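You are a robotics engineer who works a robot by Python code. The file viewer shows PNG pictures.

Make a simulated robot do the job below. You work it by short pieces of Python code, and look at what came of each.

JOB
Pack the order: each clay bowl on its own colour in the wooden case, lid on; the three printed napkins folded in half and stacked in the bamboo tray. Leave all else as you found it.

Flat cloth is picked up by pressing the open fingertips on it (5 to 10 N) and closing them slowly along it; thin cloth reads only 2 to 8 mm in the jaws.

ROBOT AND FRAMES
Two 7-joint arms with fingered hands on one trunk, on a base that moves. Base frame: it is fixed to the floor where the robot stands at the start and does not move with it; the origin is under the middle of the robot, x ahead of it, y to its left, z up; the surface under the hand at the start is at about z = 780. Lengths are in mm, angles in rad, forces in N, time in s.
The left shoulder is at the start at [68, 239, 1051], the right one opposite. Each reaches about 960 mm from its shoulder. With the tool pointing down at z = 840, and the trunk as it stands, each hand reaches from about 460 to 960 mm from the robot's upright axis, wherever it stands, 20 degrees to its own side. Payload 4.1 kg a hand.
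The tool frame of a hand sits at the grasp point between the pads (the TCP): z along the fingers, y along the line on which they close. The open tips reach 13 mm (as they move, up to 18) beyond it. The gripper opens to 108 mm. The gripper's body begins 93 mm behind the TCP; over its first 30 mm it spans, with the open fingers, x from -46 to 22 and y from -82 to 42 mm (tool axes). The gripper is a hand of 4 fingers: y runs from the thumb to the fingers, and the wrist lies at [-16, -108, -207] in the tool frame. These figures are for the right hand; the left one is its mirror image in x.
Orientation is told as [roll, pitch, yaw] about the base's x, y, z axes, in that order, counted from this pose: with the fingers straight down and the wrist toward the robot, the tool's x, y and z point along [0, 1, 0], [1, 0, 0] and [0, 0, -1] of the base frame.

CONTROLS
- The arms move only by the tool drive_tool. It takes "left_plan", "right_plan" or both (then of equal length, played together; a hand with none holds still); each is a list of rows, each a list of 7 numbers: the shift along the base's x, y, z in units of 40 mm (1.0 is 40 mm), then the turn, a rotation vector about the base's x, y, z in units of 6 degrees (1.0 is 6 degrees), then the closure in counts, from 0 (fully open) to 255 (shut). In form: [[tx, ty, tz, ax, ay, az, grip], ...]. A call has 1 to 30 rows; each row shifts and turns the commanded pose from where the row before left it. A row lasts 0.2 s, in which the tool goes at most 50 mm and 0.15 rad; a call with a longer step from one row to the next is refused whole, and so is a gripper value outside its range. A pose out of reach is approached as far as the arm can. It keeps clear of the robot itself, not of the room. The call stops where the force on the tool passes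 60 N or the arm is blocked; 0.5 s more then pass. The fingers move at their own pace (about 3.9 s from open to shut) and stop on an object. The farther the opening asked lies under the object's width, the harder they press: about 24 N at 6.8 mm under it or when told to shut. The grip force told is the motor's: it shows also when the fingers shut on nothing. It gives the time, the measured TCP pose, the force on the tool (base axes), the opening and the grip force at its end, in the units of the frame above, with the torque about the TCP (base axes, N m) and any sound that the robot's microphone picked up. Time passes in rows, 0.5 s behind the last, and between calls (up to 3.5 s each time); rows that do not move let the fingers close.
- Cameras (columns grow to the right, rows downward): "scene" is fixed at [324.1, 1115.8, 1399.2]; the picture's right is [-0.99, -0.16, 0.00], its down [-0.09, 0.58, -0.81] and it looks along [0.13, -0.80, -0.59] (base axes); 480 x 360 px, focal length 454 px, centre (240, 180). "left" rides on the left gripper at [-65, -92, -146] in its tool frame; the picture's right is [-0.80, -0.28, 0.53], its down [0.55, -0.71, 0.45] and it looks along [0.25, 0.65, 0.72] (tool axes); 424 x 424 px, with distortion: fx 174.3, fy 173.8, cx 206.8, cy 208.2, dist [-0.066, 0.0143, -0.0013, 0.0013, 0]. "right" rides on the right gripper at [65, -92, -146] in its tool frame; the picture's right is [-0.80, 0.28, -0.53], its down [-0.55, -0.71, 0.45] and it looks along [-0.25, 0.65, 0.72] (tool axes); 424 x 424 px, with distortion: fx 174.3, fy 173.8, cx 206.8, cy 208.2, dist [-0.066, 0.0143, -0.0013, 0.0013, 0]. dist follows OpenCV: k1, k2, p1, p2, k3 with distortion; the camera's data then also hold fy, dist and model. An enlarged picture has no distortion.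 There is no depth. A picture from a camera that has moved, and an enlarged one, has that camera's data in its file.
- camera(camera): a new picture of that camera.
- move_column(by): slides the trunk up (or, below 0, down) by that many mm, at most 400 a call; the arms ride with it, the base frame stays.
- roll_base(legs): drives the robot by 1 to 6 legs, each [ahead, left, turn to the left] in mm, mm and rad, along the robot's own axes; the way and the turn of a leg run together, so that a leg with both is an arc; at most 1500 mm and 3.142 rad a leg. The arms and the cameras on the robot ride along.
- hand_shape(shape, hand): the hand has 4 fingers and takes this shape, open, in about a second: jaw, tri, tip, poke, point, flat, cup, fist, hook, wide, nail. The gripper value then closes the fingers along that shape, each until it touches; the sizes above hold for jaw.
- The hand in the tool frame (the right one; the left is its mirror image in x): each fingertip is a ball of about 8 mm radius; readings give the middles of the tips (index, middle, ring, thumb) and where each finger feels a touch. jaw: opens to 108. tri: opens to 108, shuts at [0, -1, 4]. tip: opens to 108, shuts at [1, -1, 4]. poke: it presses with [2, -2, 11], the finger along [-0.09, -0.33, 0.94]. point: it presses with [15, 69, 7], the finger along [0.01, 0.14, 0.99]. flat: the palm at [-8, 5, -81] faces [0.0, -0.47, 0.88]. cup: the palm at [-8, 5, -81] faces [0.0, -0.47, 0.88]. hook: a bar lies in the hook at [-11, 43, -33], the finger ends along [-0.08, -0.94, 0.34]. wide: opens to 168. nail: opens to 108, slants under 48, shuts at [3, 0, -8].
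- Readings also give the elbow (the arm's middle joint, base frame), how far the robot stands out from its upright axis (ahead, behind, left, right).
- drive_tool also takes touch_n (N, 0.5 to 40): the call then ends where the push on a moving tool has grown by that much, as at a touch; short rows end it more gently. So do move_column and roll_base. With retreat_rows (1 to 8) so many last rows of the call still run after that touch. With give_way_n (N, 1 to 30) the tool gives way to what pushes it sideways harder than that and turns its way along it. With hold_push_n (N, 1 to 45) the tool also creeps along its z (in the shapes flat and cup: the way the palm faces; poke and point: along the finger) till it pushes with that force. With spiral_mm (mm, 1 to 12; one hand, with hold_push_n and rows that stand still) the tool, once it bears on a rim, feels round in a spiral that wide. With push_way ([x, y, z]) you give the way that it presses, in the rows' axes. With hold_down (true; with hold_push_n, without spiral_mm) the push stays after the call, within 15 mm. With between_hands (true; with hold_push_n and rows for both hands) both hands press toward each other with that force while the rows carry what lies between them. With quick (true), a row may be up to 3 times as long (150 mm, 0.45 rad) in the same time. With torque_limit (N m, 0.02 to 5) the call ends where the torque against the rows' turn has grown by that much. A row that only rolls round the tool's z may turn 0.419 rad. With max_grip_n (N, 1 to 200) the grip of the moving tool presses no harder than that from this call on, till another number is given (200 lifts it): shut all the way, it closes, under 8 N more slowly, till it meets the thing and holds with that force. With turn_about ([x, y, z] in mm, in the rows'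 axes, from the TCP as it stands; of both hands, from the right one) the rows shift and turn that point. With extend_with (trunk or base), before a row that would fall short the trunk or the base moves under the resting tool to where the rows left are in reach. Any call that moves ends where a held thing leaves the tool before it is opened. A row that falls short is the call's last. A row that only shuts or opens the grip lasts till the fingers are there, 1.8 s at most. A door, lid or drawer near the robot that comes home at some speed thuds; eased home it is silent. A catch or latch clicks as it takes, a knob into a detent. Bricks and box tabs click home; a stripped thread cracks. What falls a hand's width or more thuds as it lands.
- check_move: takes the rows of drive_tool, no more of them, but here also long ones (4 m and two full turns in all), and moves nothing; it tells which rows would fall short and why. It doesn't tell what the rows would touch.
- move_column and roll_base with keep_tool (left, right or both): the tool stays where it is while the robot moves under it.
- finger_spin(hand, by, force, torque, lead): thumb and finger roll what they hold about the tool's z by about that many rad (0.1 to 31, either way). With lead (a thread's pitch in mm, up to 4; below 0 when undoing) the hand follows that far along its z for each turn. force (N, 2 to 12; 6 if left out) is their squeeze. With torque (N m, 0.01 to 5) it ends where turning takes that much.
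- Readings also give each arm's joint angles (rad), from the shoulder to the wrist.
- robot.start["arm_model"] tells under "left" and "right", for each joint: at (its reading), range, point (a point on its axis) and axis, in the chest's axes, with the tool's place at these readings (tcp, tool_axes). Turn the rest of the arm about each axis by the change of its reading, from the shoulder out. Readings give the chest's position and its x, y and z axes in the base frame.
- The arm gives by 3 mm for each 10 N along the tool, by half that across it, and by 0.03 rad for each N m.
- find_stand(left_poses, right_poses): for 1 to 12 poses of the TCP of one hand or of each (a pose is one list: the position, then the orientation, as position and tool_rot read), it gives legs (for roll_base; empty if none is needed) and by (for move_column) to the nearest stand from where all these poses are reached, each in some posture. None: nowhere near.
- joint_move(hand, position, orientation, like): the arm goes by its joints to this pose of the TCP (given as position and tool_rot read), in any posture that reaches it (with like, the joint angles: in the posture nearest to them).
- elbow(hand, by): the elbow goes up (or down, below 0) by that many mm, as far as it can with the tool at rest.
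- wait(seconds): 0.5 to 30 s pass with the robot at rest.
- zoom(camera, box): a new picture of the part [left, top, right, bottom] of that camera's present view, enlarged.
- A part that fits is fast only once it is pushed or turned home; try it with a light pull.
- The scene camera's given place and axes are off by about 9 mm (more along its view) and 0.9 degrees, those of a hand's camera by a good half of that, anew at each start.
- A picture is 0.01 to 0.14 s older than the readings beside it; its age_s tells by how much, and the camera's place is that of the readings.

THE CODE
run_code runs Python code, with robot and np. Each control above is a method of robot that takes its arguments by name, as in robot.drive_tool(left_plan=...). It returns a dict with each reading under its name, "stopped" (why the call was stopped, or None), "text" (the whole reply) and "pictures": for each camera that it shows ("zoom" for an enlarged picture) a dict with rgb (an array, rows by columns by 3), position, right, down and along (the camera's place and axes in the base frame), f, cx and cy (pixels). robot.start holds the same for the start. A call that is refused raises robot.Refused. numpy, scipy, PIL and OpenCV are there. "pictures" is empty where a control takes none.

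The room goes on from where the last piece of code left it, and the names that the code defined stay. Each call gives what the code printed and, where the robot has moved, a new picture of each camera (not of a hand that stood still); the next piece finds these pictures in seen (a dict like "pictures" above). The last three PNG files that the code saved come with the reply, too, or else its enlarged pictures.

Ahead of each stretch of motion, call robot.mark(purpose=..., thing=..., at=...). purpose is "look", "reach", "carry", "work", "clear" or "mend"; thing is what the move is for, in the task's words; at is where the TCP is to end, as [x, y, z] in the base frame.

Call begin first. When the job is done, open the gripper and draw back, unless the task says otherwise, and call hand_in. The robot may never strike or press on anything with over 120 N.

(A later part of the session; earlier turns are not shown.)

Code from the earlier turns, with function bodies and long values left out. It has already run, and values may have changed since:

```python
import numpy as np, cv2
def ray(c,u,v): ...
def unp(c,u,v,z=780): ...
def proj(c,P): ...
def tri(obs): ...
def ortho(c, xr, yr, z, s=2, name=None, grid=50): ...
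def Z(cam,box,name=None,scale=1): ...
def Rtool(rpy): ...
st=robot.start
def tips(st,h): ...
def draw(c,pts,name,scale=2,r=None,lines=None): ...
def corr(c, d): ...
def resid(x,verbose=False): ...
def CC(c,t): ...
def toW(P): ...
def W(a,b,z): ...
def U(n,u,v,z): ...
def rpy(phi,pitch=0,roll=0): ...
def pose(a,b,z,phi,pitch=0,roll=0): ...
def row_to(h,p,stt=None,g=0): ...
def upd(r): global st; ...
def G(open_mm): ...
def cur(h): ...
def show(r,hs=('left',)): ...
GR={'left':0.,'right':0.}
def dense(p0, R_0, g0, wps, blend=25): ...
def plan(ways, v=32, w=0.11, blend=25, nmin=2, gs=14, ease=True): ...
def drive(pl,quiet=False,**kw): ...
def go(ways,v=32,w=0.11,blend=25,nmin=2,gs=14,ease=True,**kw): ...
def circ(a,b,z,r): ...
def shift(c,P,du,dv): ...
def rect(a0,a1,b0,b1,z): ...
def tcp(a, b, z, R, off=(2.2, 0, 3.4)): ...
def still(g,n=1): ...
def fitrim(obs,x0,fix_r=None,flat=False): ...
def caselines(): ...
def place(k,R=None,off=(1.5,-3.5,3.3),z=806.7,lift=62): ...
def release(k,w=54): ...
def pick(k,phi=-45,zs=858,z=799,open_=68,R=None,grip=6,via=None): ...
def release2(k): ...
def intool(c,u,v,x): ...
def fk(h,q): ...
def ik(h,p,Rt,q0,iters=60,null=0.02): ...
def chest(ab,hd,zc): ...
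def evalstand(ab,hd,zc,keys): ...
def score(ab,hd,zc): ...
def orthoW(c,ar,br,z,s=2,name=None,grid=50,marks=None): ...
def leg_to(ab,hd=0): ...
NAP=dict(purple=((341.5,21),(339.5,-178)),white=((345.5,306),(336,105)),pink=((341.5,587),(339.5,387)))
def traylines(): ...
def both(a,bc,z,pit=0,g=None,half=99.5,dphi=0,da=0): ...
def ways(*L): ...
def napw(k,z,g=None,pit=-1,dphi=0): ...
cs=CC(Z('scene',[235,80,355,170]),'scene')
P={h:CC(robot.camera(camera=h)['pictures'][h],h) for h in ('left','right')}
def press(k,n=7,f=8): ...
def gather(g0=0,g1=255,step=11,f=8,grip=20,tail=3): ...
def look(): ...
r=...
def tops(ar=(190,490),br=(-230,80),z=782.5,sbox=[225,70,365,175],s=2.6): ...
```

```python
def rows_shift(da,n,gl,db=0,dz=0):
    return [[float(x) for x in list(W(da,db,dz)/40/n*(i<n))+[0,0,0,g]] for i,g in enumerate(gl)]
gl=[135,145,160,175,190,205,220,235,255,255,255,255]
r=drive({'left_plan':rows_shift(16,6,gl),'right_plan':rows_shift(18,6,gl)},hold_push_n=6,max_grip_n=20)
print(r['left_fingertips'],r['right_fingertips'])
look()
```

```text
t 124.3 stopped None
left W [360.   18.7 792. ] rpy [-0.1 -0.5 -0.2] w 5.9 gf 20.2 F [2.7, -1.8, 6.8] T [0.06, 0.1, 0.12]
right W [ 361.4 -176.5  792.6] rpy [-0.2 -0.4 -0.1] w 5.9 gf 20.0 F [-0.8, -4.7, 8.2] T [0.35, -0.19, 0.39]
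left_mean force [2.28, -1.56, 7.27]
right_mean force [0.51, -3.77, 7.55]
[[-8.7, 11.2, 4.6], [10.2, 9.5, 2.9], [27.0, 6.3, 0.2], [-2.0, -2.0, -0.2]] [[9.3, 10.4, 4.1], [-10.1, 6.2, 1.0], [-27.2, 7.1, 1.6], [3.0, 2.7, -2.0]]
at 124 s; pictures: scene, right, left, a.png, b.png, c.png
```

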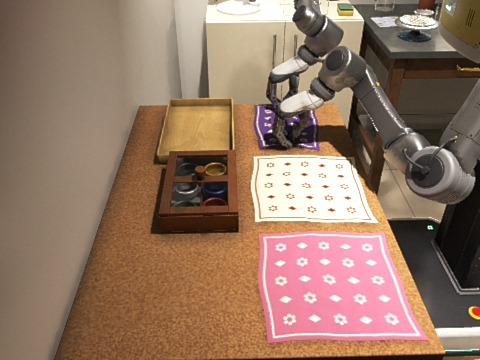

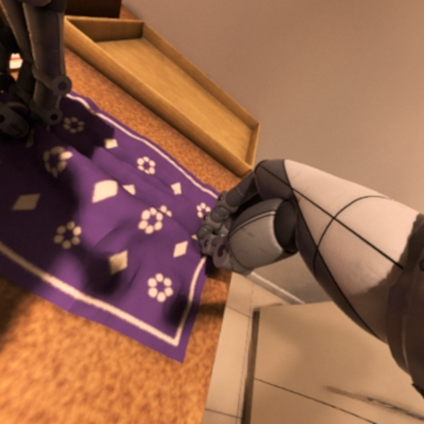

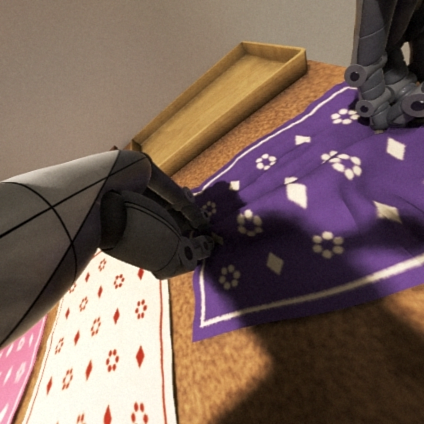

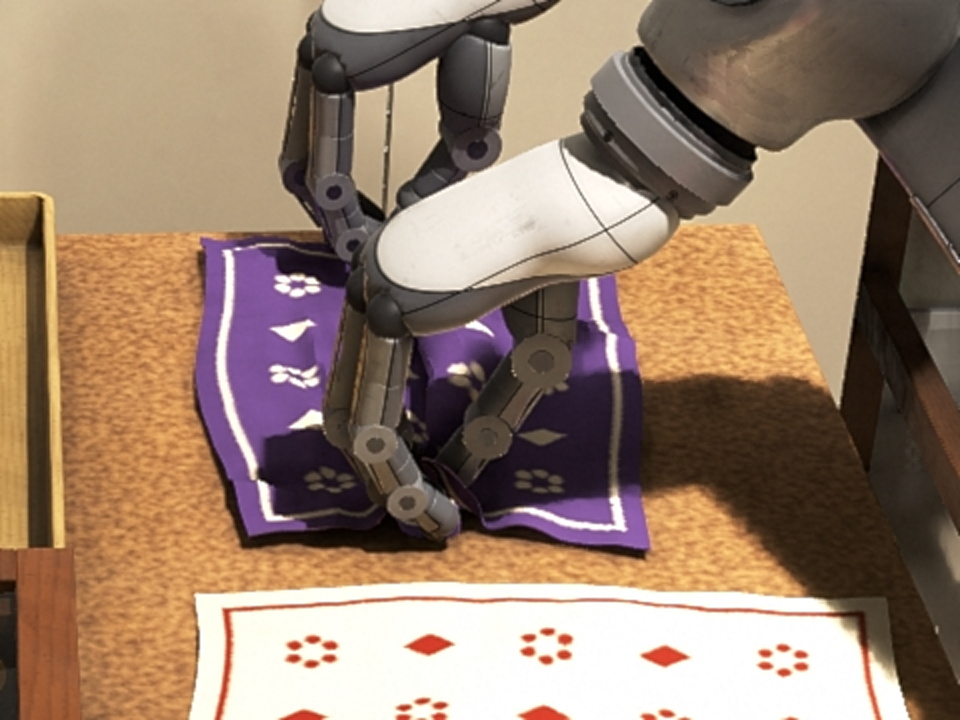

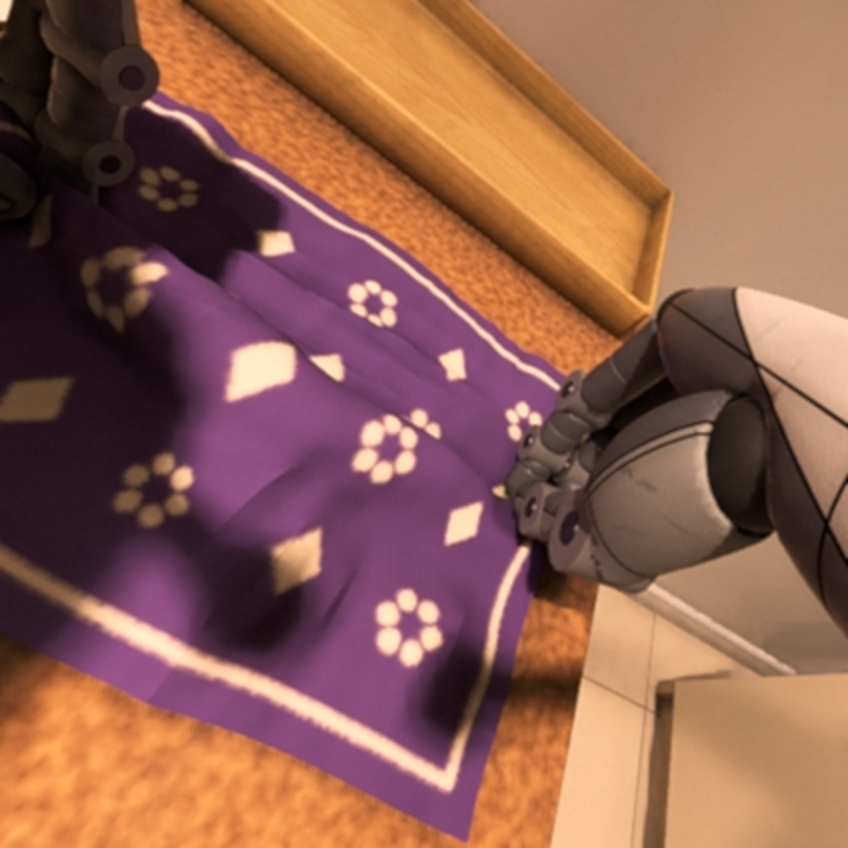

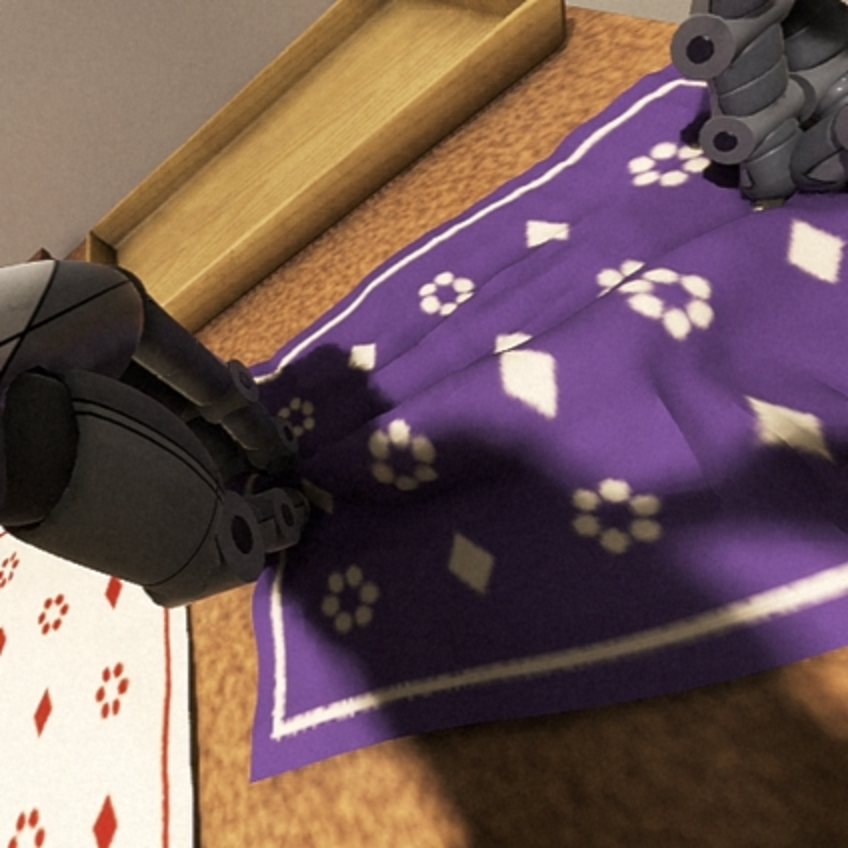

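```python
Z('scene',[262,118,322,163],'a.png',2)
Z('right',[165,185,255,275],'b.png',2);Z('left',[330,60,424,154],'c.png',2);
```

```text
at 124 s; pictures: a.png, b.png, c.png
```

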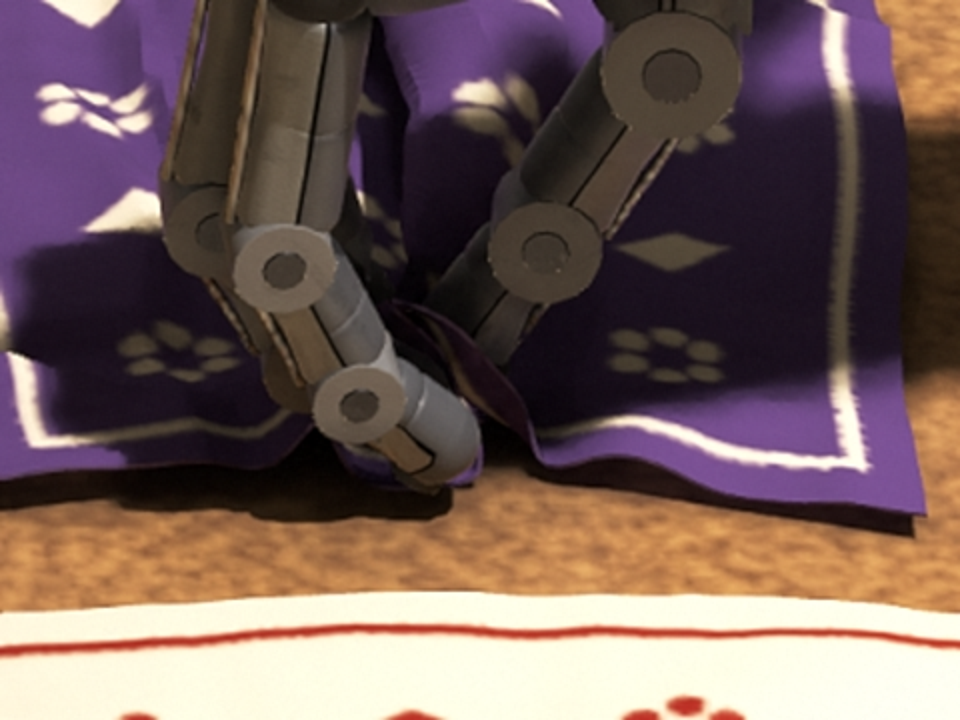

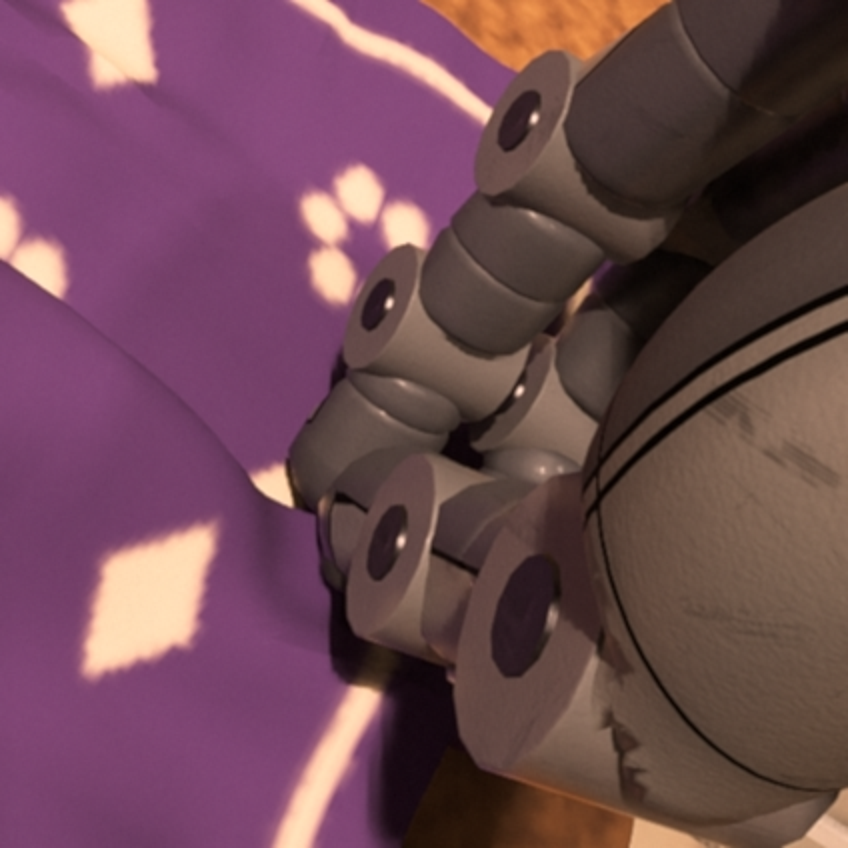

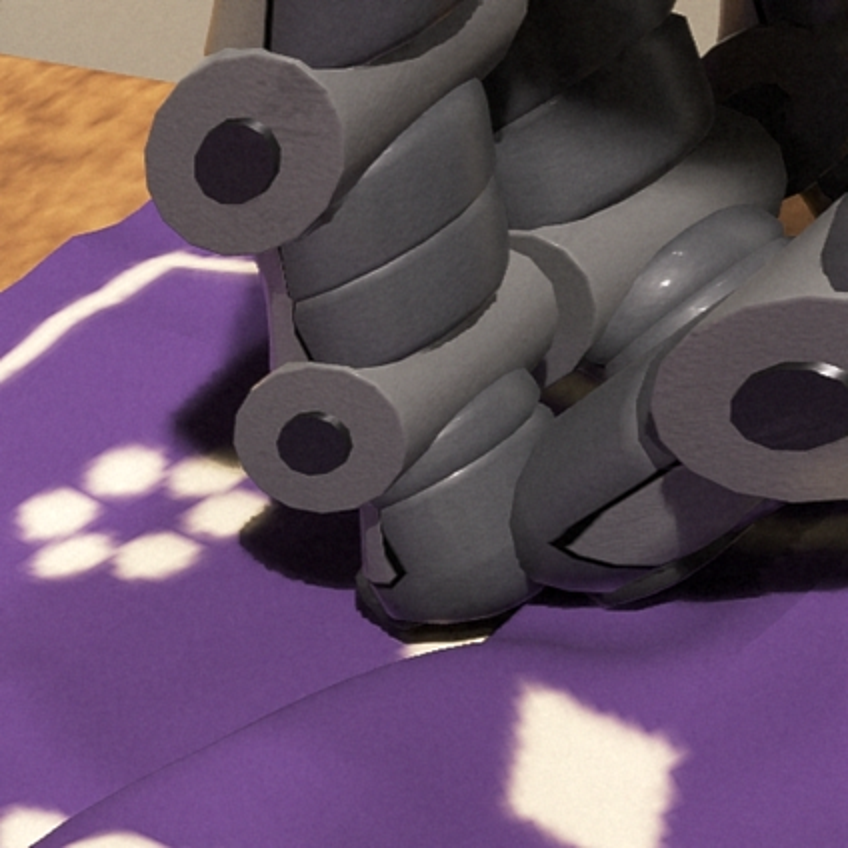

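```python
tops()
```

```text
at 124 s; pictures: a.png, b.png, c.png
```

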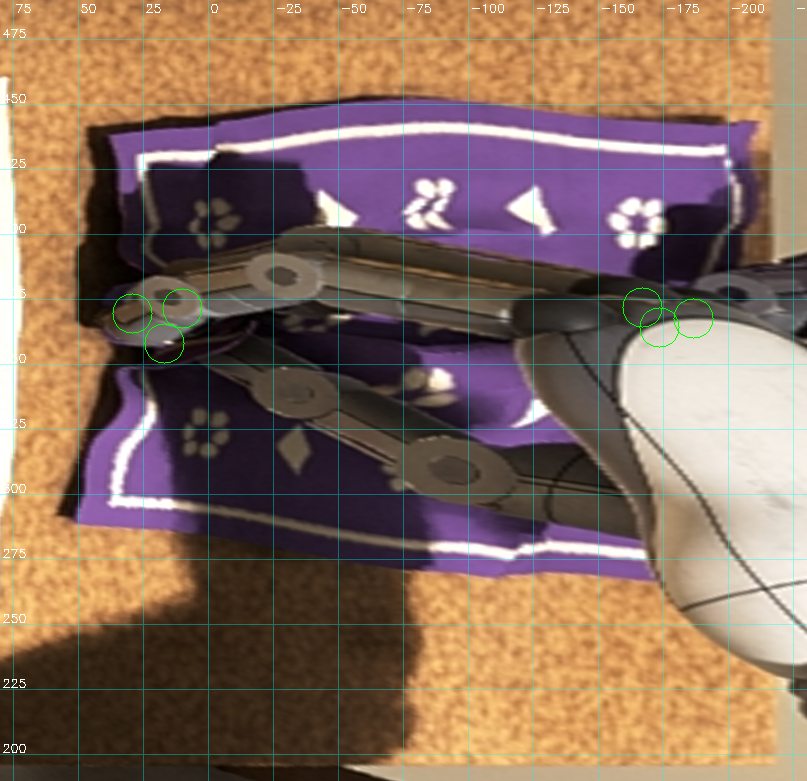

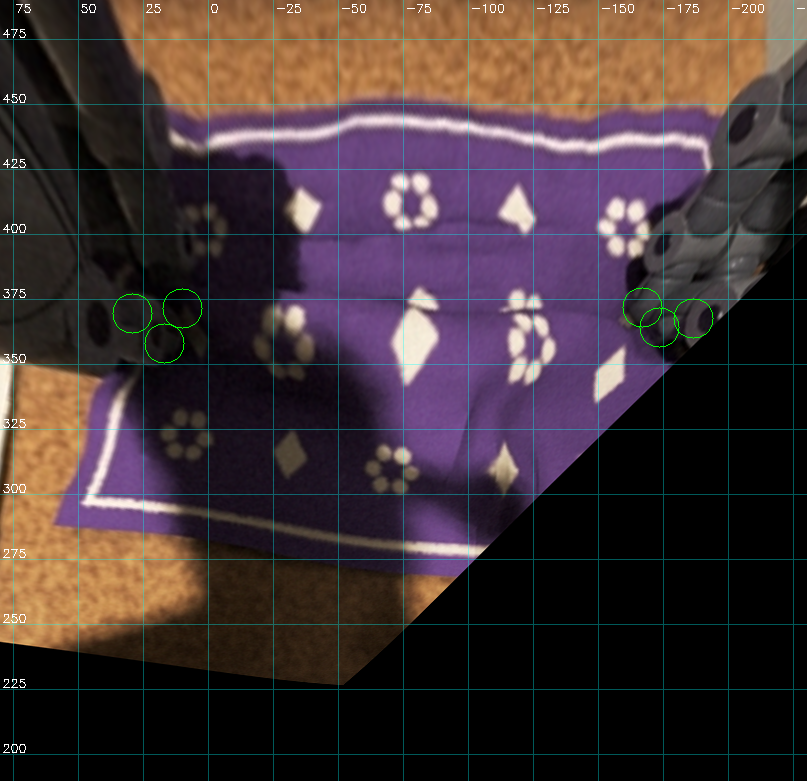

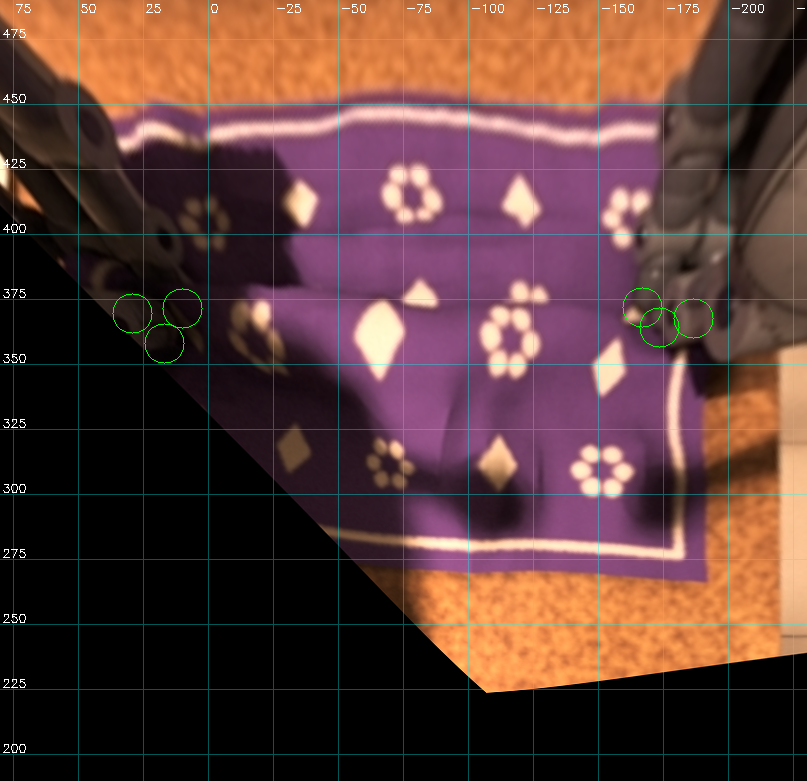

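```python
robot.mark(purpose='carry',thing='purple printed napkin',at=list(W(645,50,805)))
def rel(da=0,db=0,dz=0,g=None,hs=('left','right')):
    return {h:(cur(h)[0]+W(da,db,dz),None,g) for h in hs}
r=go(ways(rel(dz=24,g=255)),v=8)
print(r['left_fingertips'],r['right_fingertips'])
look()
```

```text
t 126.1 stopped stopped in row 6 (right hand): the held thing left the tool; the commanded pose is now the measured one
left W [359.5  19.  813.5] rpy [ 0.  -0.3 -0.2] w 3.4 gf 20.2 F [0.9, -1.0, 1.3] T [0.21, 0.15, 0.19]
right W [ 360.3 -175.9  813.6] rpy [-0.2 -0.1 -0. ] w 0.7 gf 0.1 F [0.1, -1.7, 0.9] T [0.27, 0.36, 0.29]
[[-10.1, 11.0, 5.8], [10.2, 9.5, 2.9], [27.1, 3.8, 0.4], [-2.0, -0.8, -0.1]] [[9.3, 10.4, 4.1], [-10.8, 7.7, 3.7], [-27.0, 4.0, 0.4], [1.7, -4.8, 2.0]]
at 126 s; pictures: scene, right, left, a.png, b.png, c.png
```

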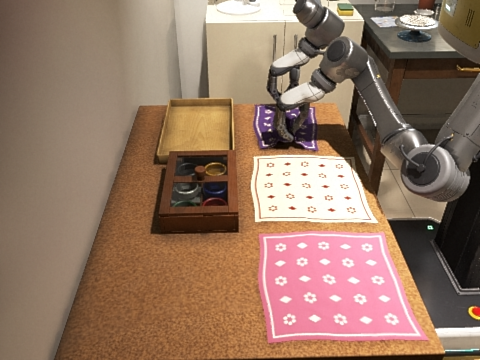

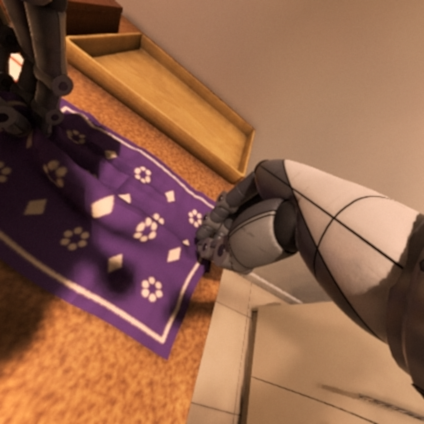

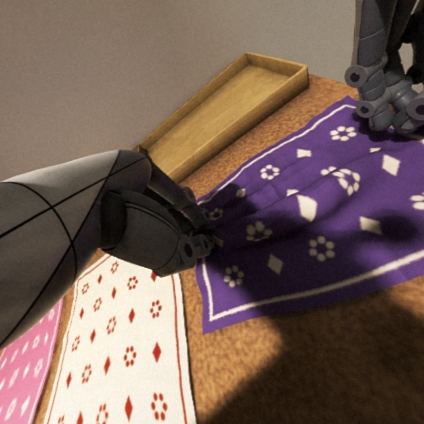

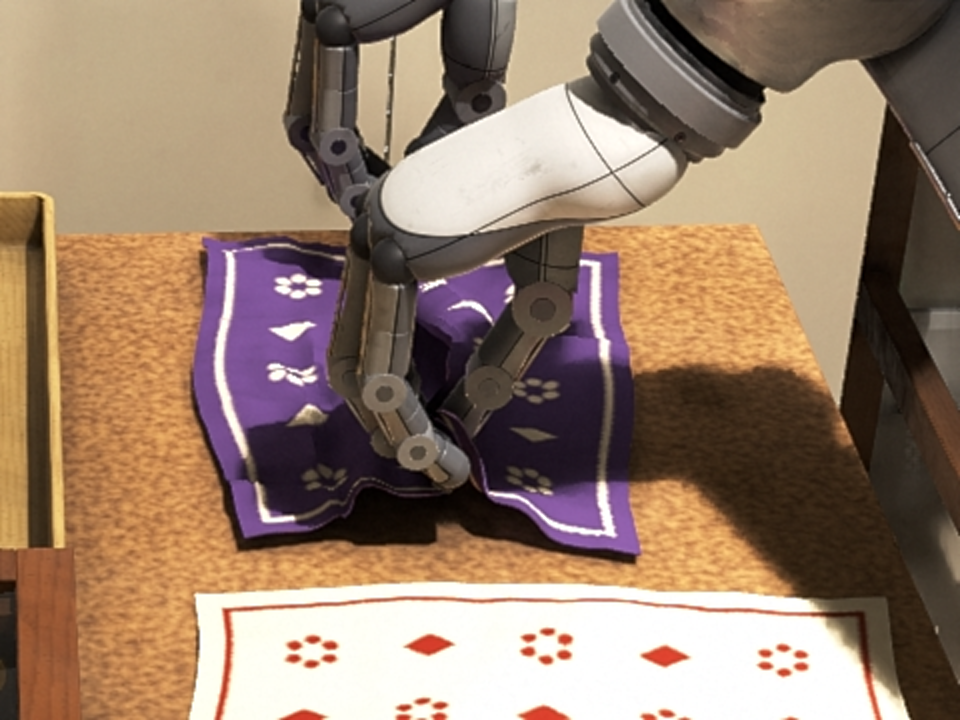

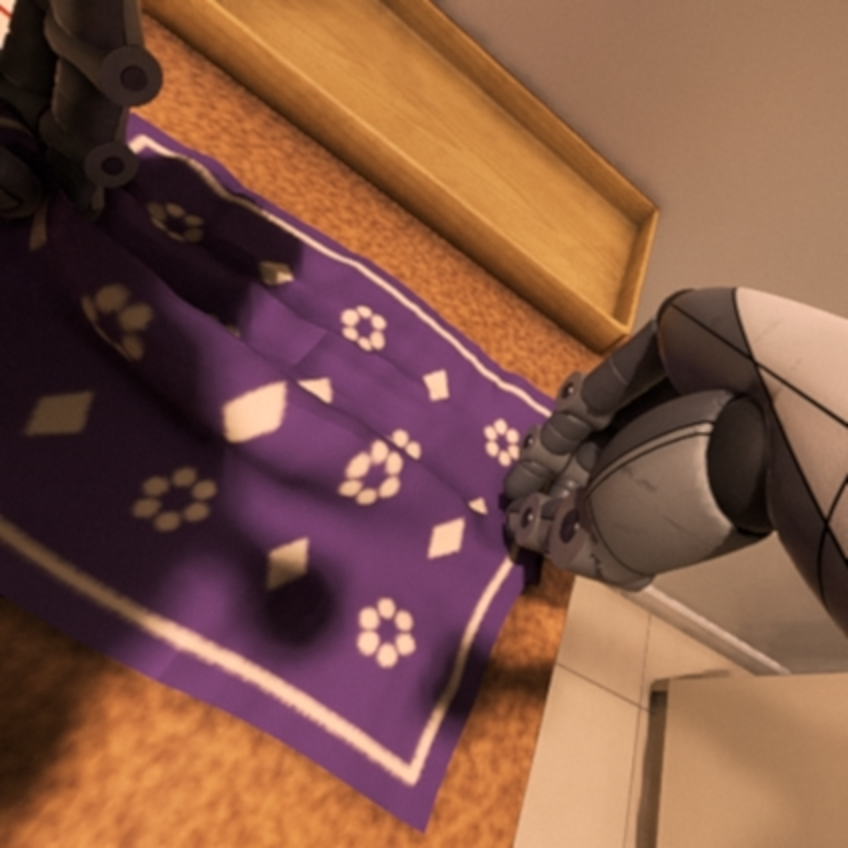

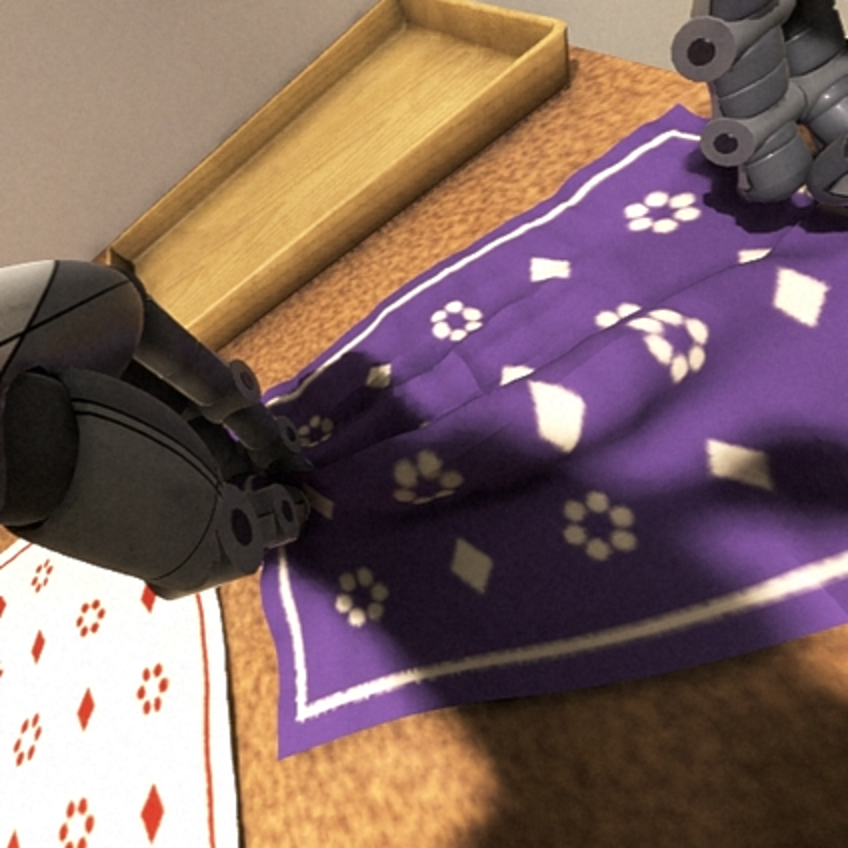

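```python
robot.mark(purpose='mend',thing='purple printed napkin',at=list(W(352,-173,793)))
GR['right']=255
pl=plan({'right':[(W(354,-173,818),rpy(0,-0.5),G(66))]},v=10,gs=30); pl['right_plan']+=still(G(66))
r=drive(pl,max_grip_n=20)
tops()
```

```text
t 129.4 stopped None
right W [ 354.3 -172.7  817.8] rpy [-0.3 -0.6 -0. ] w 63.8 gf 0.1 F [-0.1, -2.0, -0.5] T [0.54, -0.02, 0.24]
at 129 s; pictures: scene, right, a.png, b.png, c.png
```

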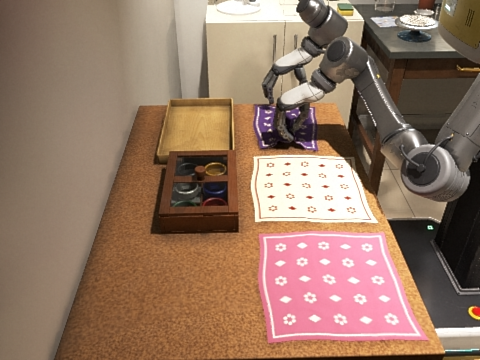

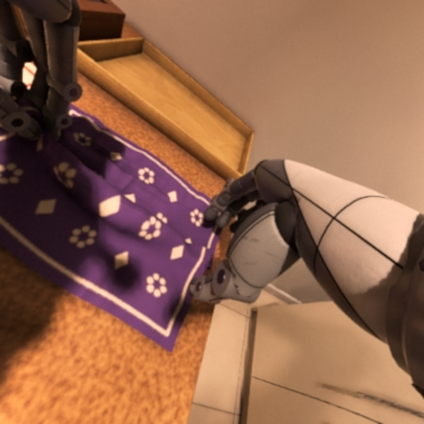

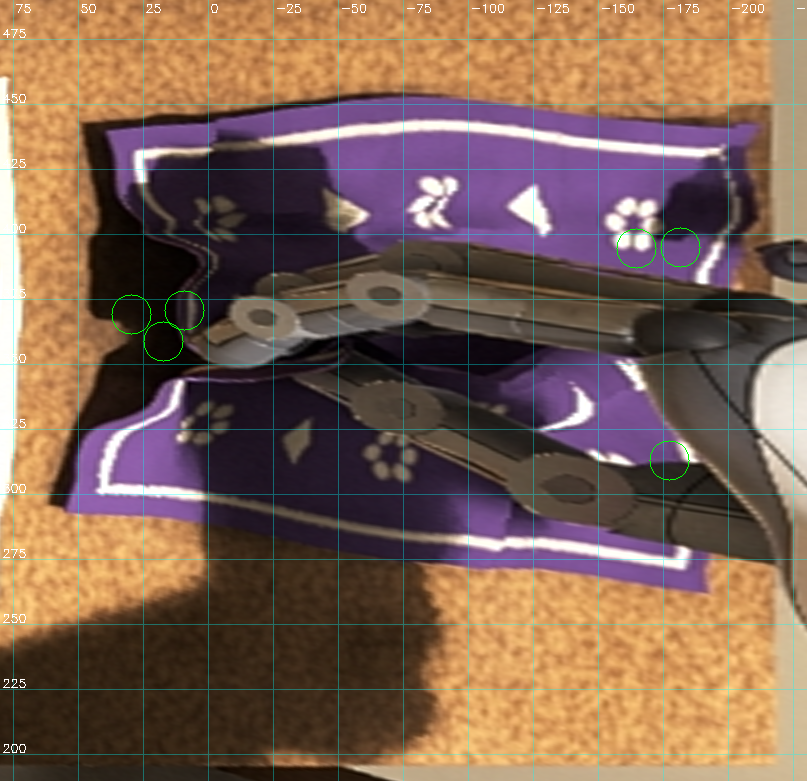

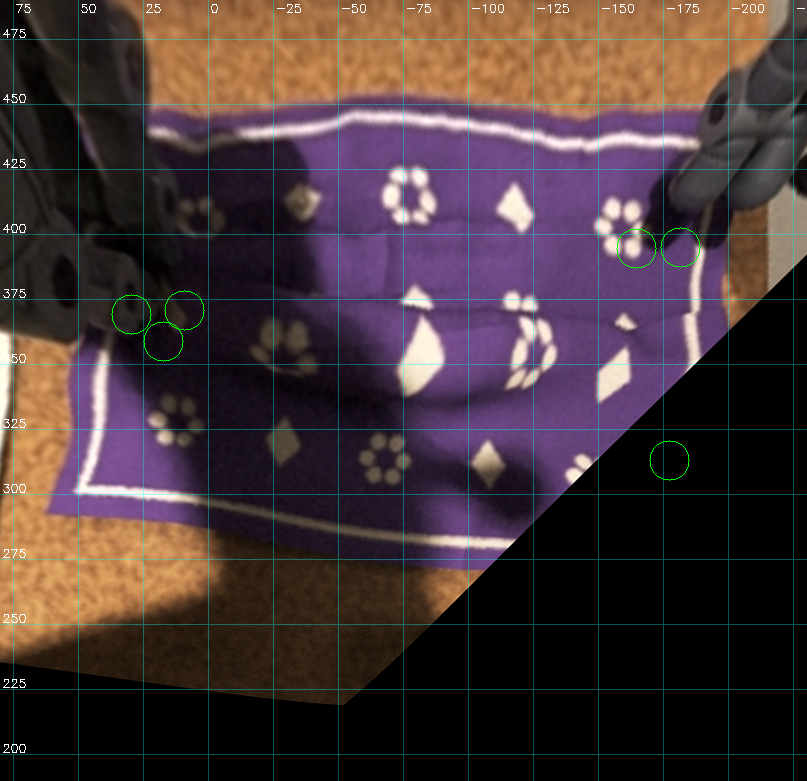

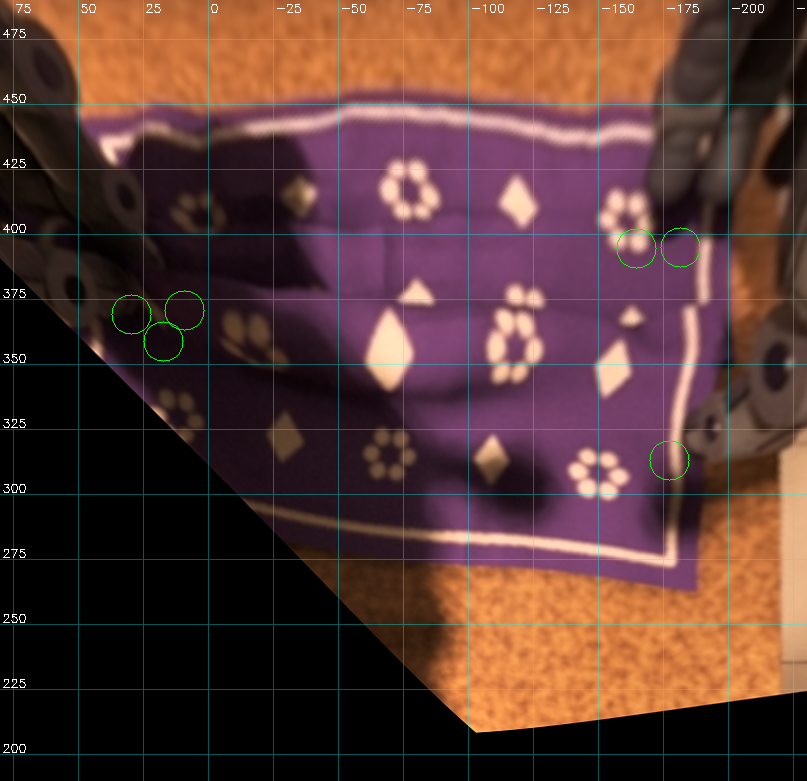

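```python
RRr=rpy(0,-0.5,2.5)
go({'right':[(W(353,-168,797),RRr,G(66))]},v=10,quiet=True)
r=drive({'right_plan':still(G(66),6)},hold_push_n=7)
rows=[[0,0,0,0,0,0,float(g)] for g in (G(76),G(87),G(98),0,0)]
r=drive({'right_plan':rows},hold_push_n=7); print(r['right_fingertips'])
tops(); Z('right',[90,130,290,330],'b.png',2); Z('left',[260,50,424,214],'a.png',2);
```

```text
t 132.6 stopped None
right W [ 353.6 -168.   793.2] rpy [ 2.5 -0.5  0.2] w 66.0 gf 0.1 F [-0.6, -2.9, 7.3] T [0.34, -0.08, 0.5]
left_mean force [1.05, -0.87, 1.2]
right_mean force [-0.09, -2.12, 4.37]
t 135.3 stopped None
right W [ 354.5 -167.3  791.6] rpy [ 2.6 -1.   0.2] w 104.9 gf 0.0 F [1.4, -0.7, 7.4] T [0.25, -0.22, 0.27]
left_mean force [0.85, -0.44, 1.0]
right_mean force [-0.94, -1.42, 6.21]
[[9.5, 61.2, 4.3], [-10.0, 64.9, 4.2], [-27.4, 62.3, 1.2], [-7.4, -63.4, 1.0]]
at 136 s; pictures: scene, right, c.png, b.png, a.png
```

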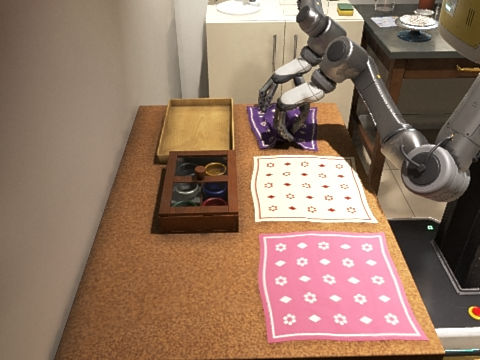

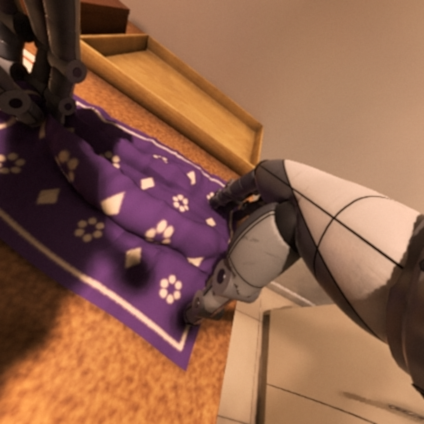

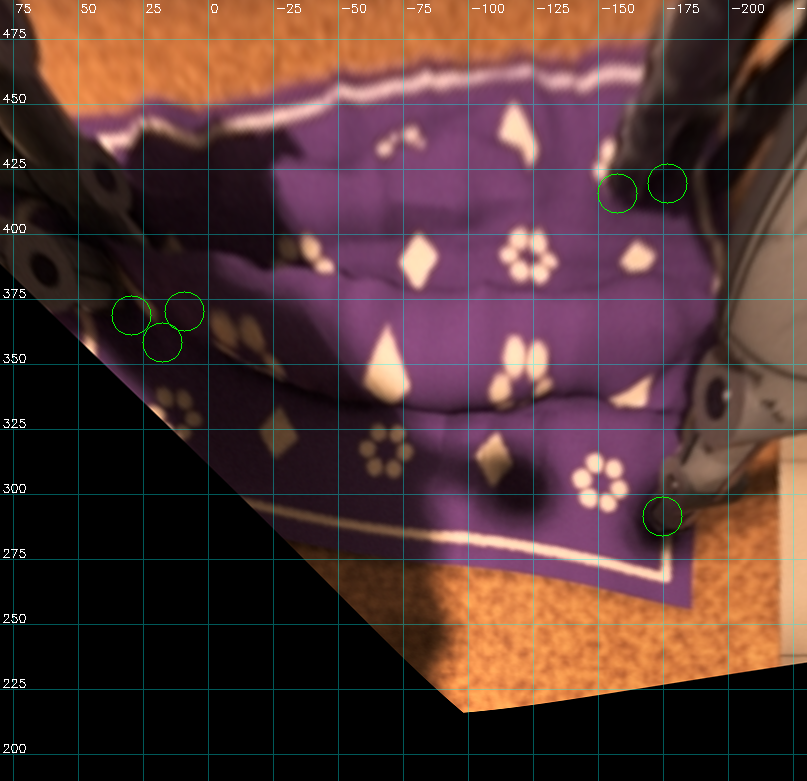

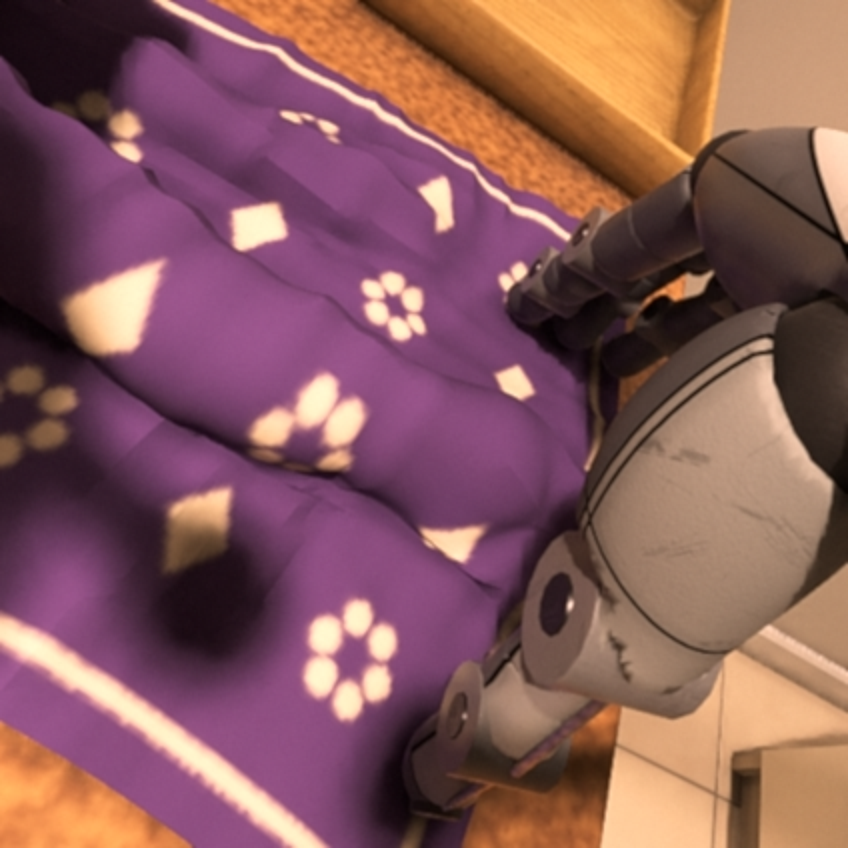

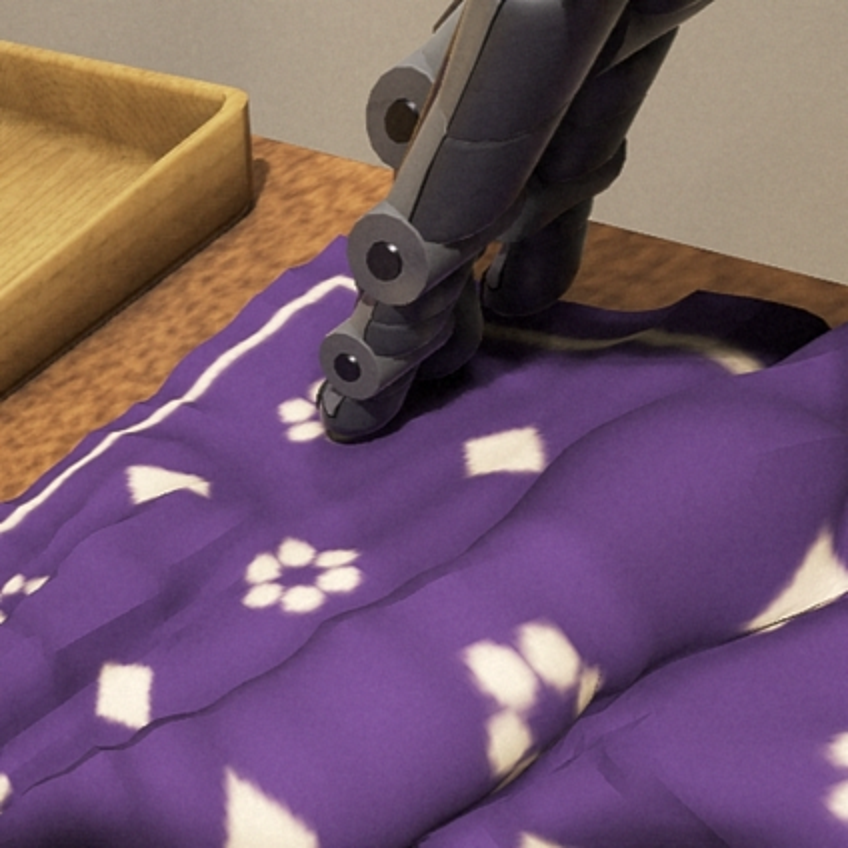

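```python
GR['right']=0
p,_=cur('right')
go({'right':[(p+[0,0,14],None,0)]},v=10,quiet=True)
pl=plan({'right':[(W(359,-168,812),RRr,G(50))]},v=10,gs=20); pl['right_plan']+=still(G(48))
r=drive(pl); print(r['right_fingertips'])
Z('right',[90,130,290,330],'b.png',2); Z('left',[260,50,424,214],'a.png',2); Z('scene',[250,85,330,145],'c.png',2);
```

```text
t 139.6 stopped None
right W [ 359.1 -168.3  811.6] rpy [ 2.6 -0.5 -0.3] w 48.6 gf 0.0 F [-2.2, -2.6, 1.2] T [0.59, -0.1, 0.3]
[[7.8, 31.5, 4.3], [-10.4, 31.8, 3.7], [-26.3, 31.9, 0.6], [-2.8, -31.8, 2.9]]
at 140 s; pictures: scene, right, b.png, a.png, c.png
```

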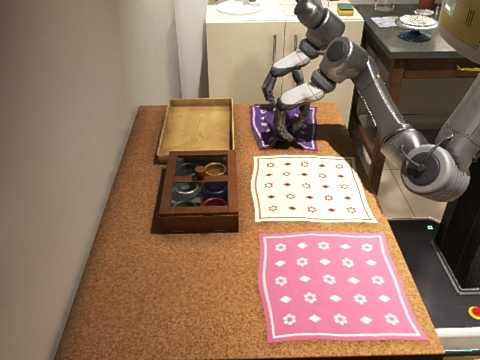

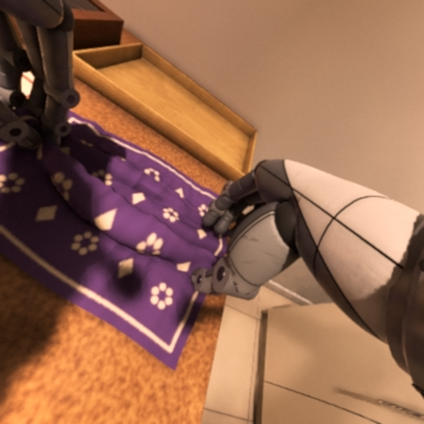

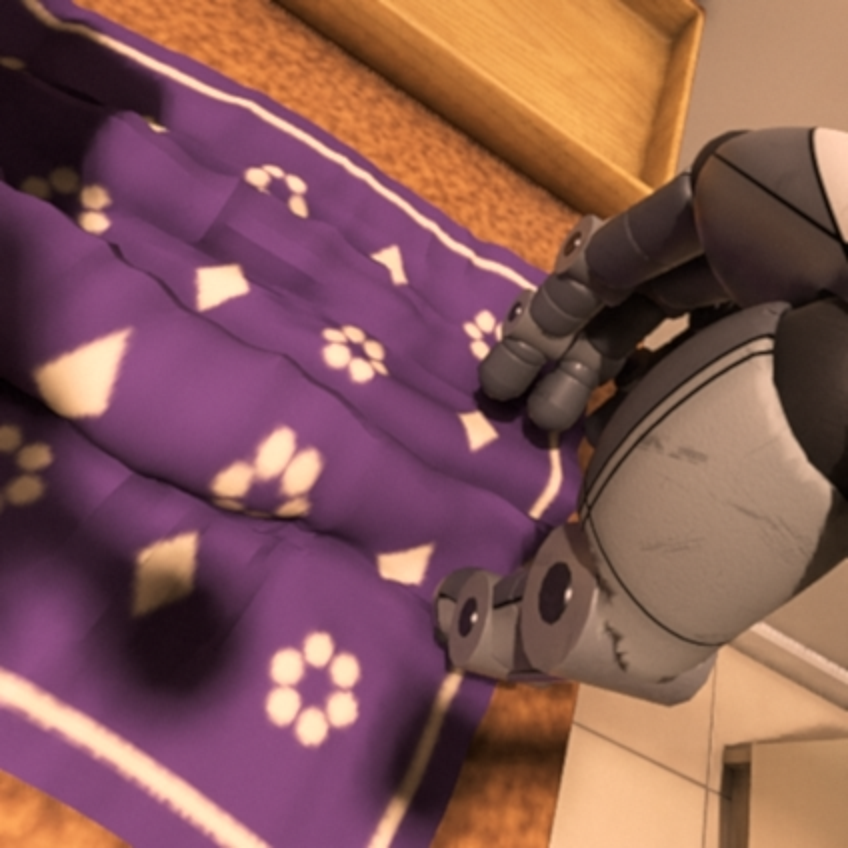

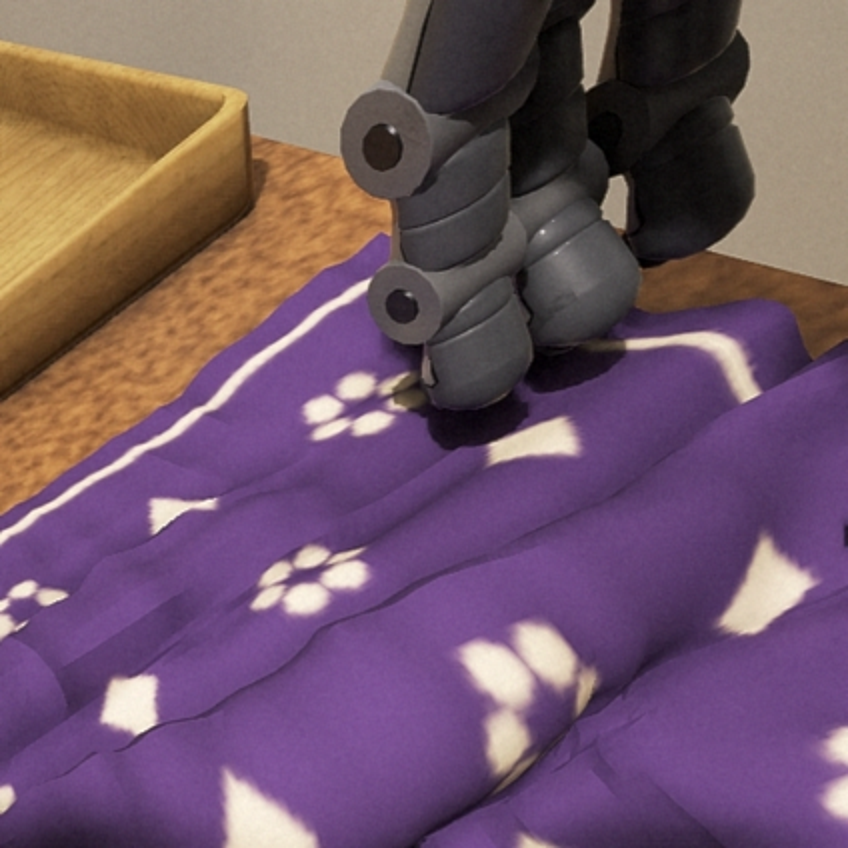

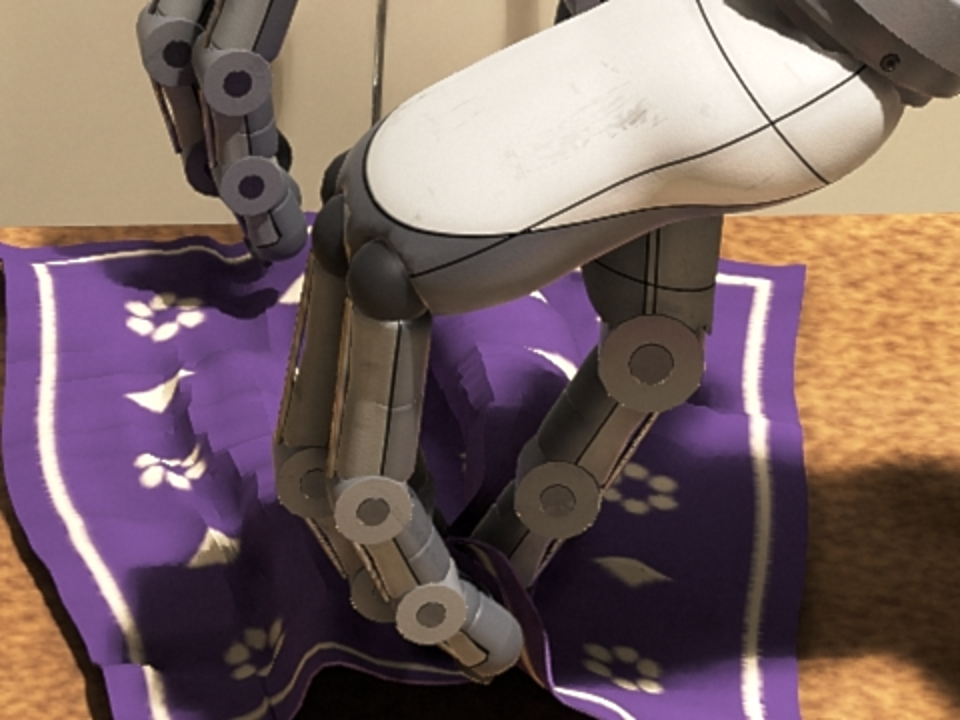

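```python
go({'right':[(W(358,-168,797),RRr,G(48))]},v=8,quiet=True)
r=drive({'right_plan':still(G(48),5)},hold_push_n=6)
r=drive({'right_plan':still(255,3)},hold_push_n=6,max_grip_n=20); print(r['right_fingertips'])
Z('right',[130,150,270,290],'b.png',2); Z('left',[280,60,424,204],'a.png',2); Z('scene',[250,85,330,145],'c.png',2);
```

```text
t 142.3 stopped None
right W [ 358.7 -167.6  793.1] rpy [ 2.6 -0.5  0.1] w 48.4 gf 0.1 F [-1.6, -2.4, 6.1] T [0.47, -0.2, 0.33]
left_mean force [0.78, 0.04, 0.73]
right_mean force [-1.28, -2.43, 3.2]
t 145.4 stopped None
right W [ 358.1 -167.9  791.3] rpy [ 2.7 -0.4  0.1] w 8.1 gf 19.8 F [-2.2, -3.8, 5.7] T [0.6, 0.01, 0.44]
left_mean force [0.63, -0.62, 0.27]
right_mean force [-1.09, -3.37, 5.43]
right_touch [[10.3, 3.4, 11.2], None, None, None]
[[10.6, -1.8, 2.6], [-9.4, 15.0, 1.5], [-27.3, 3.9, -0.4], [1.4, -11.1, 1.4]]
at 145 s; pictures: scene, right, b.png, a.png, c.png
```

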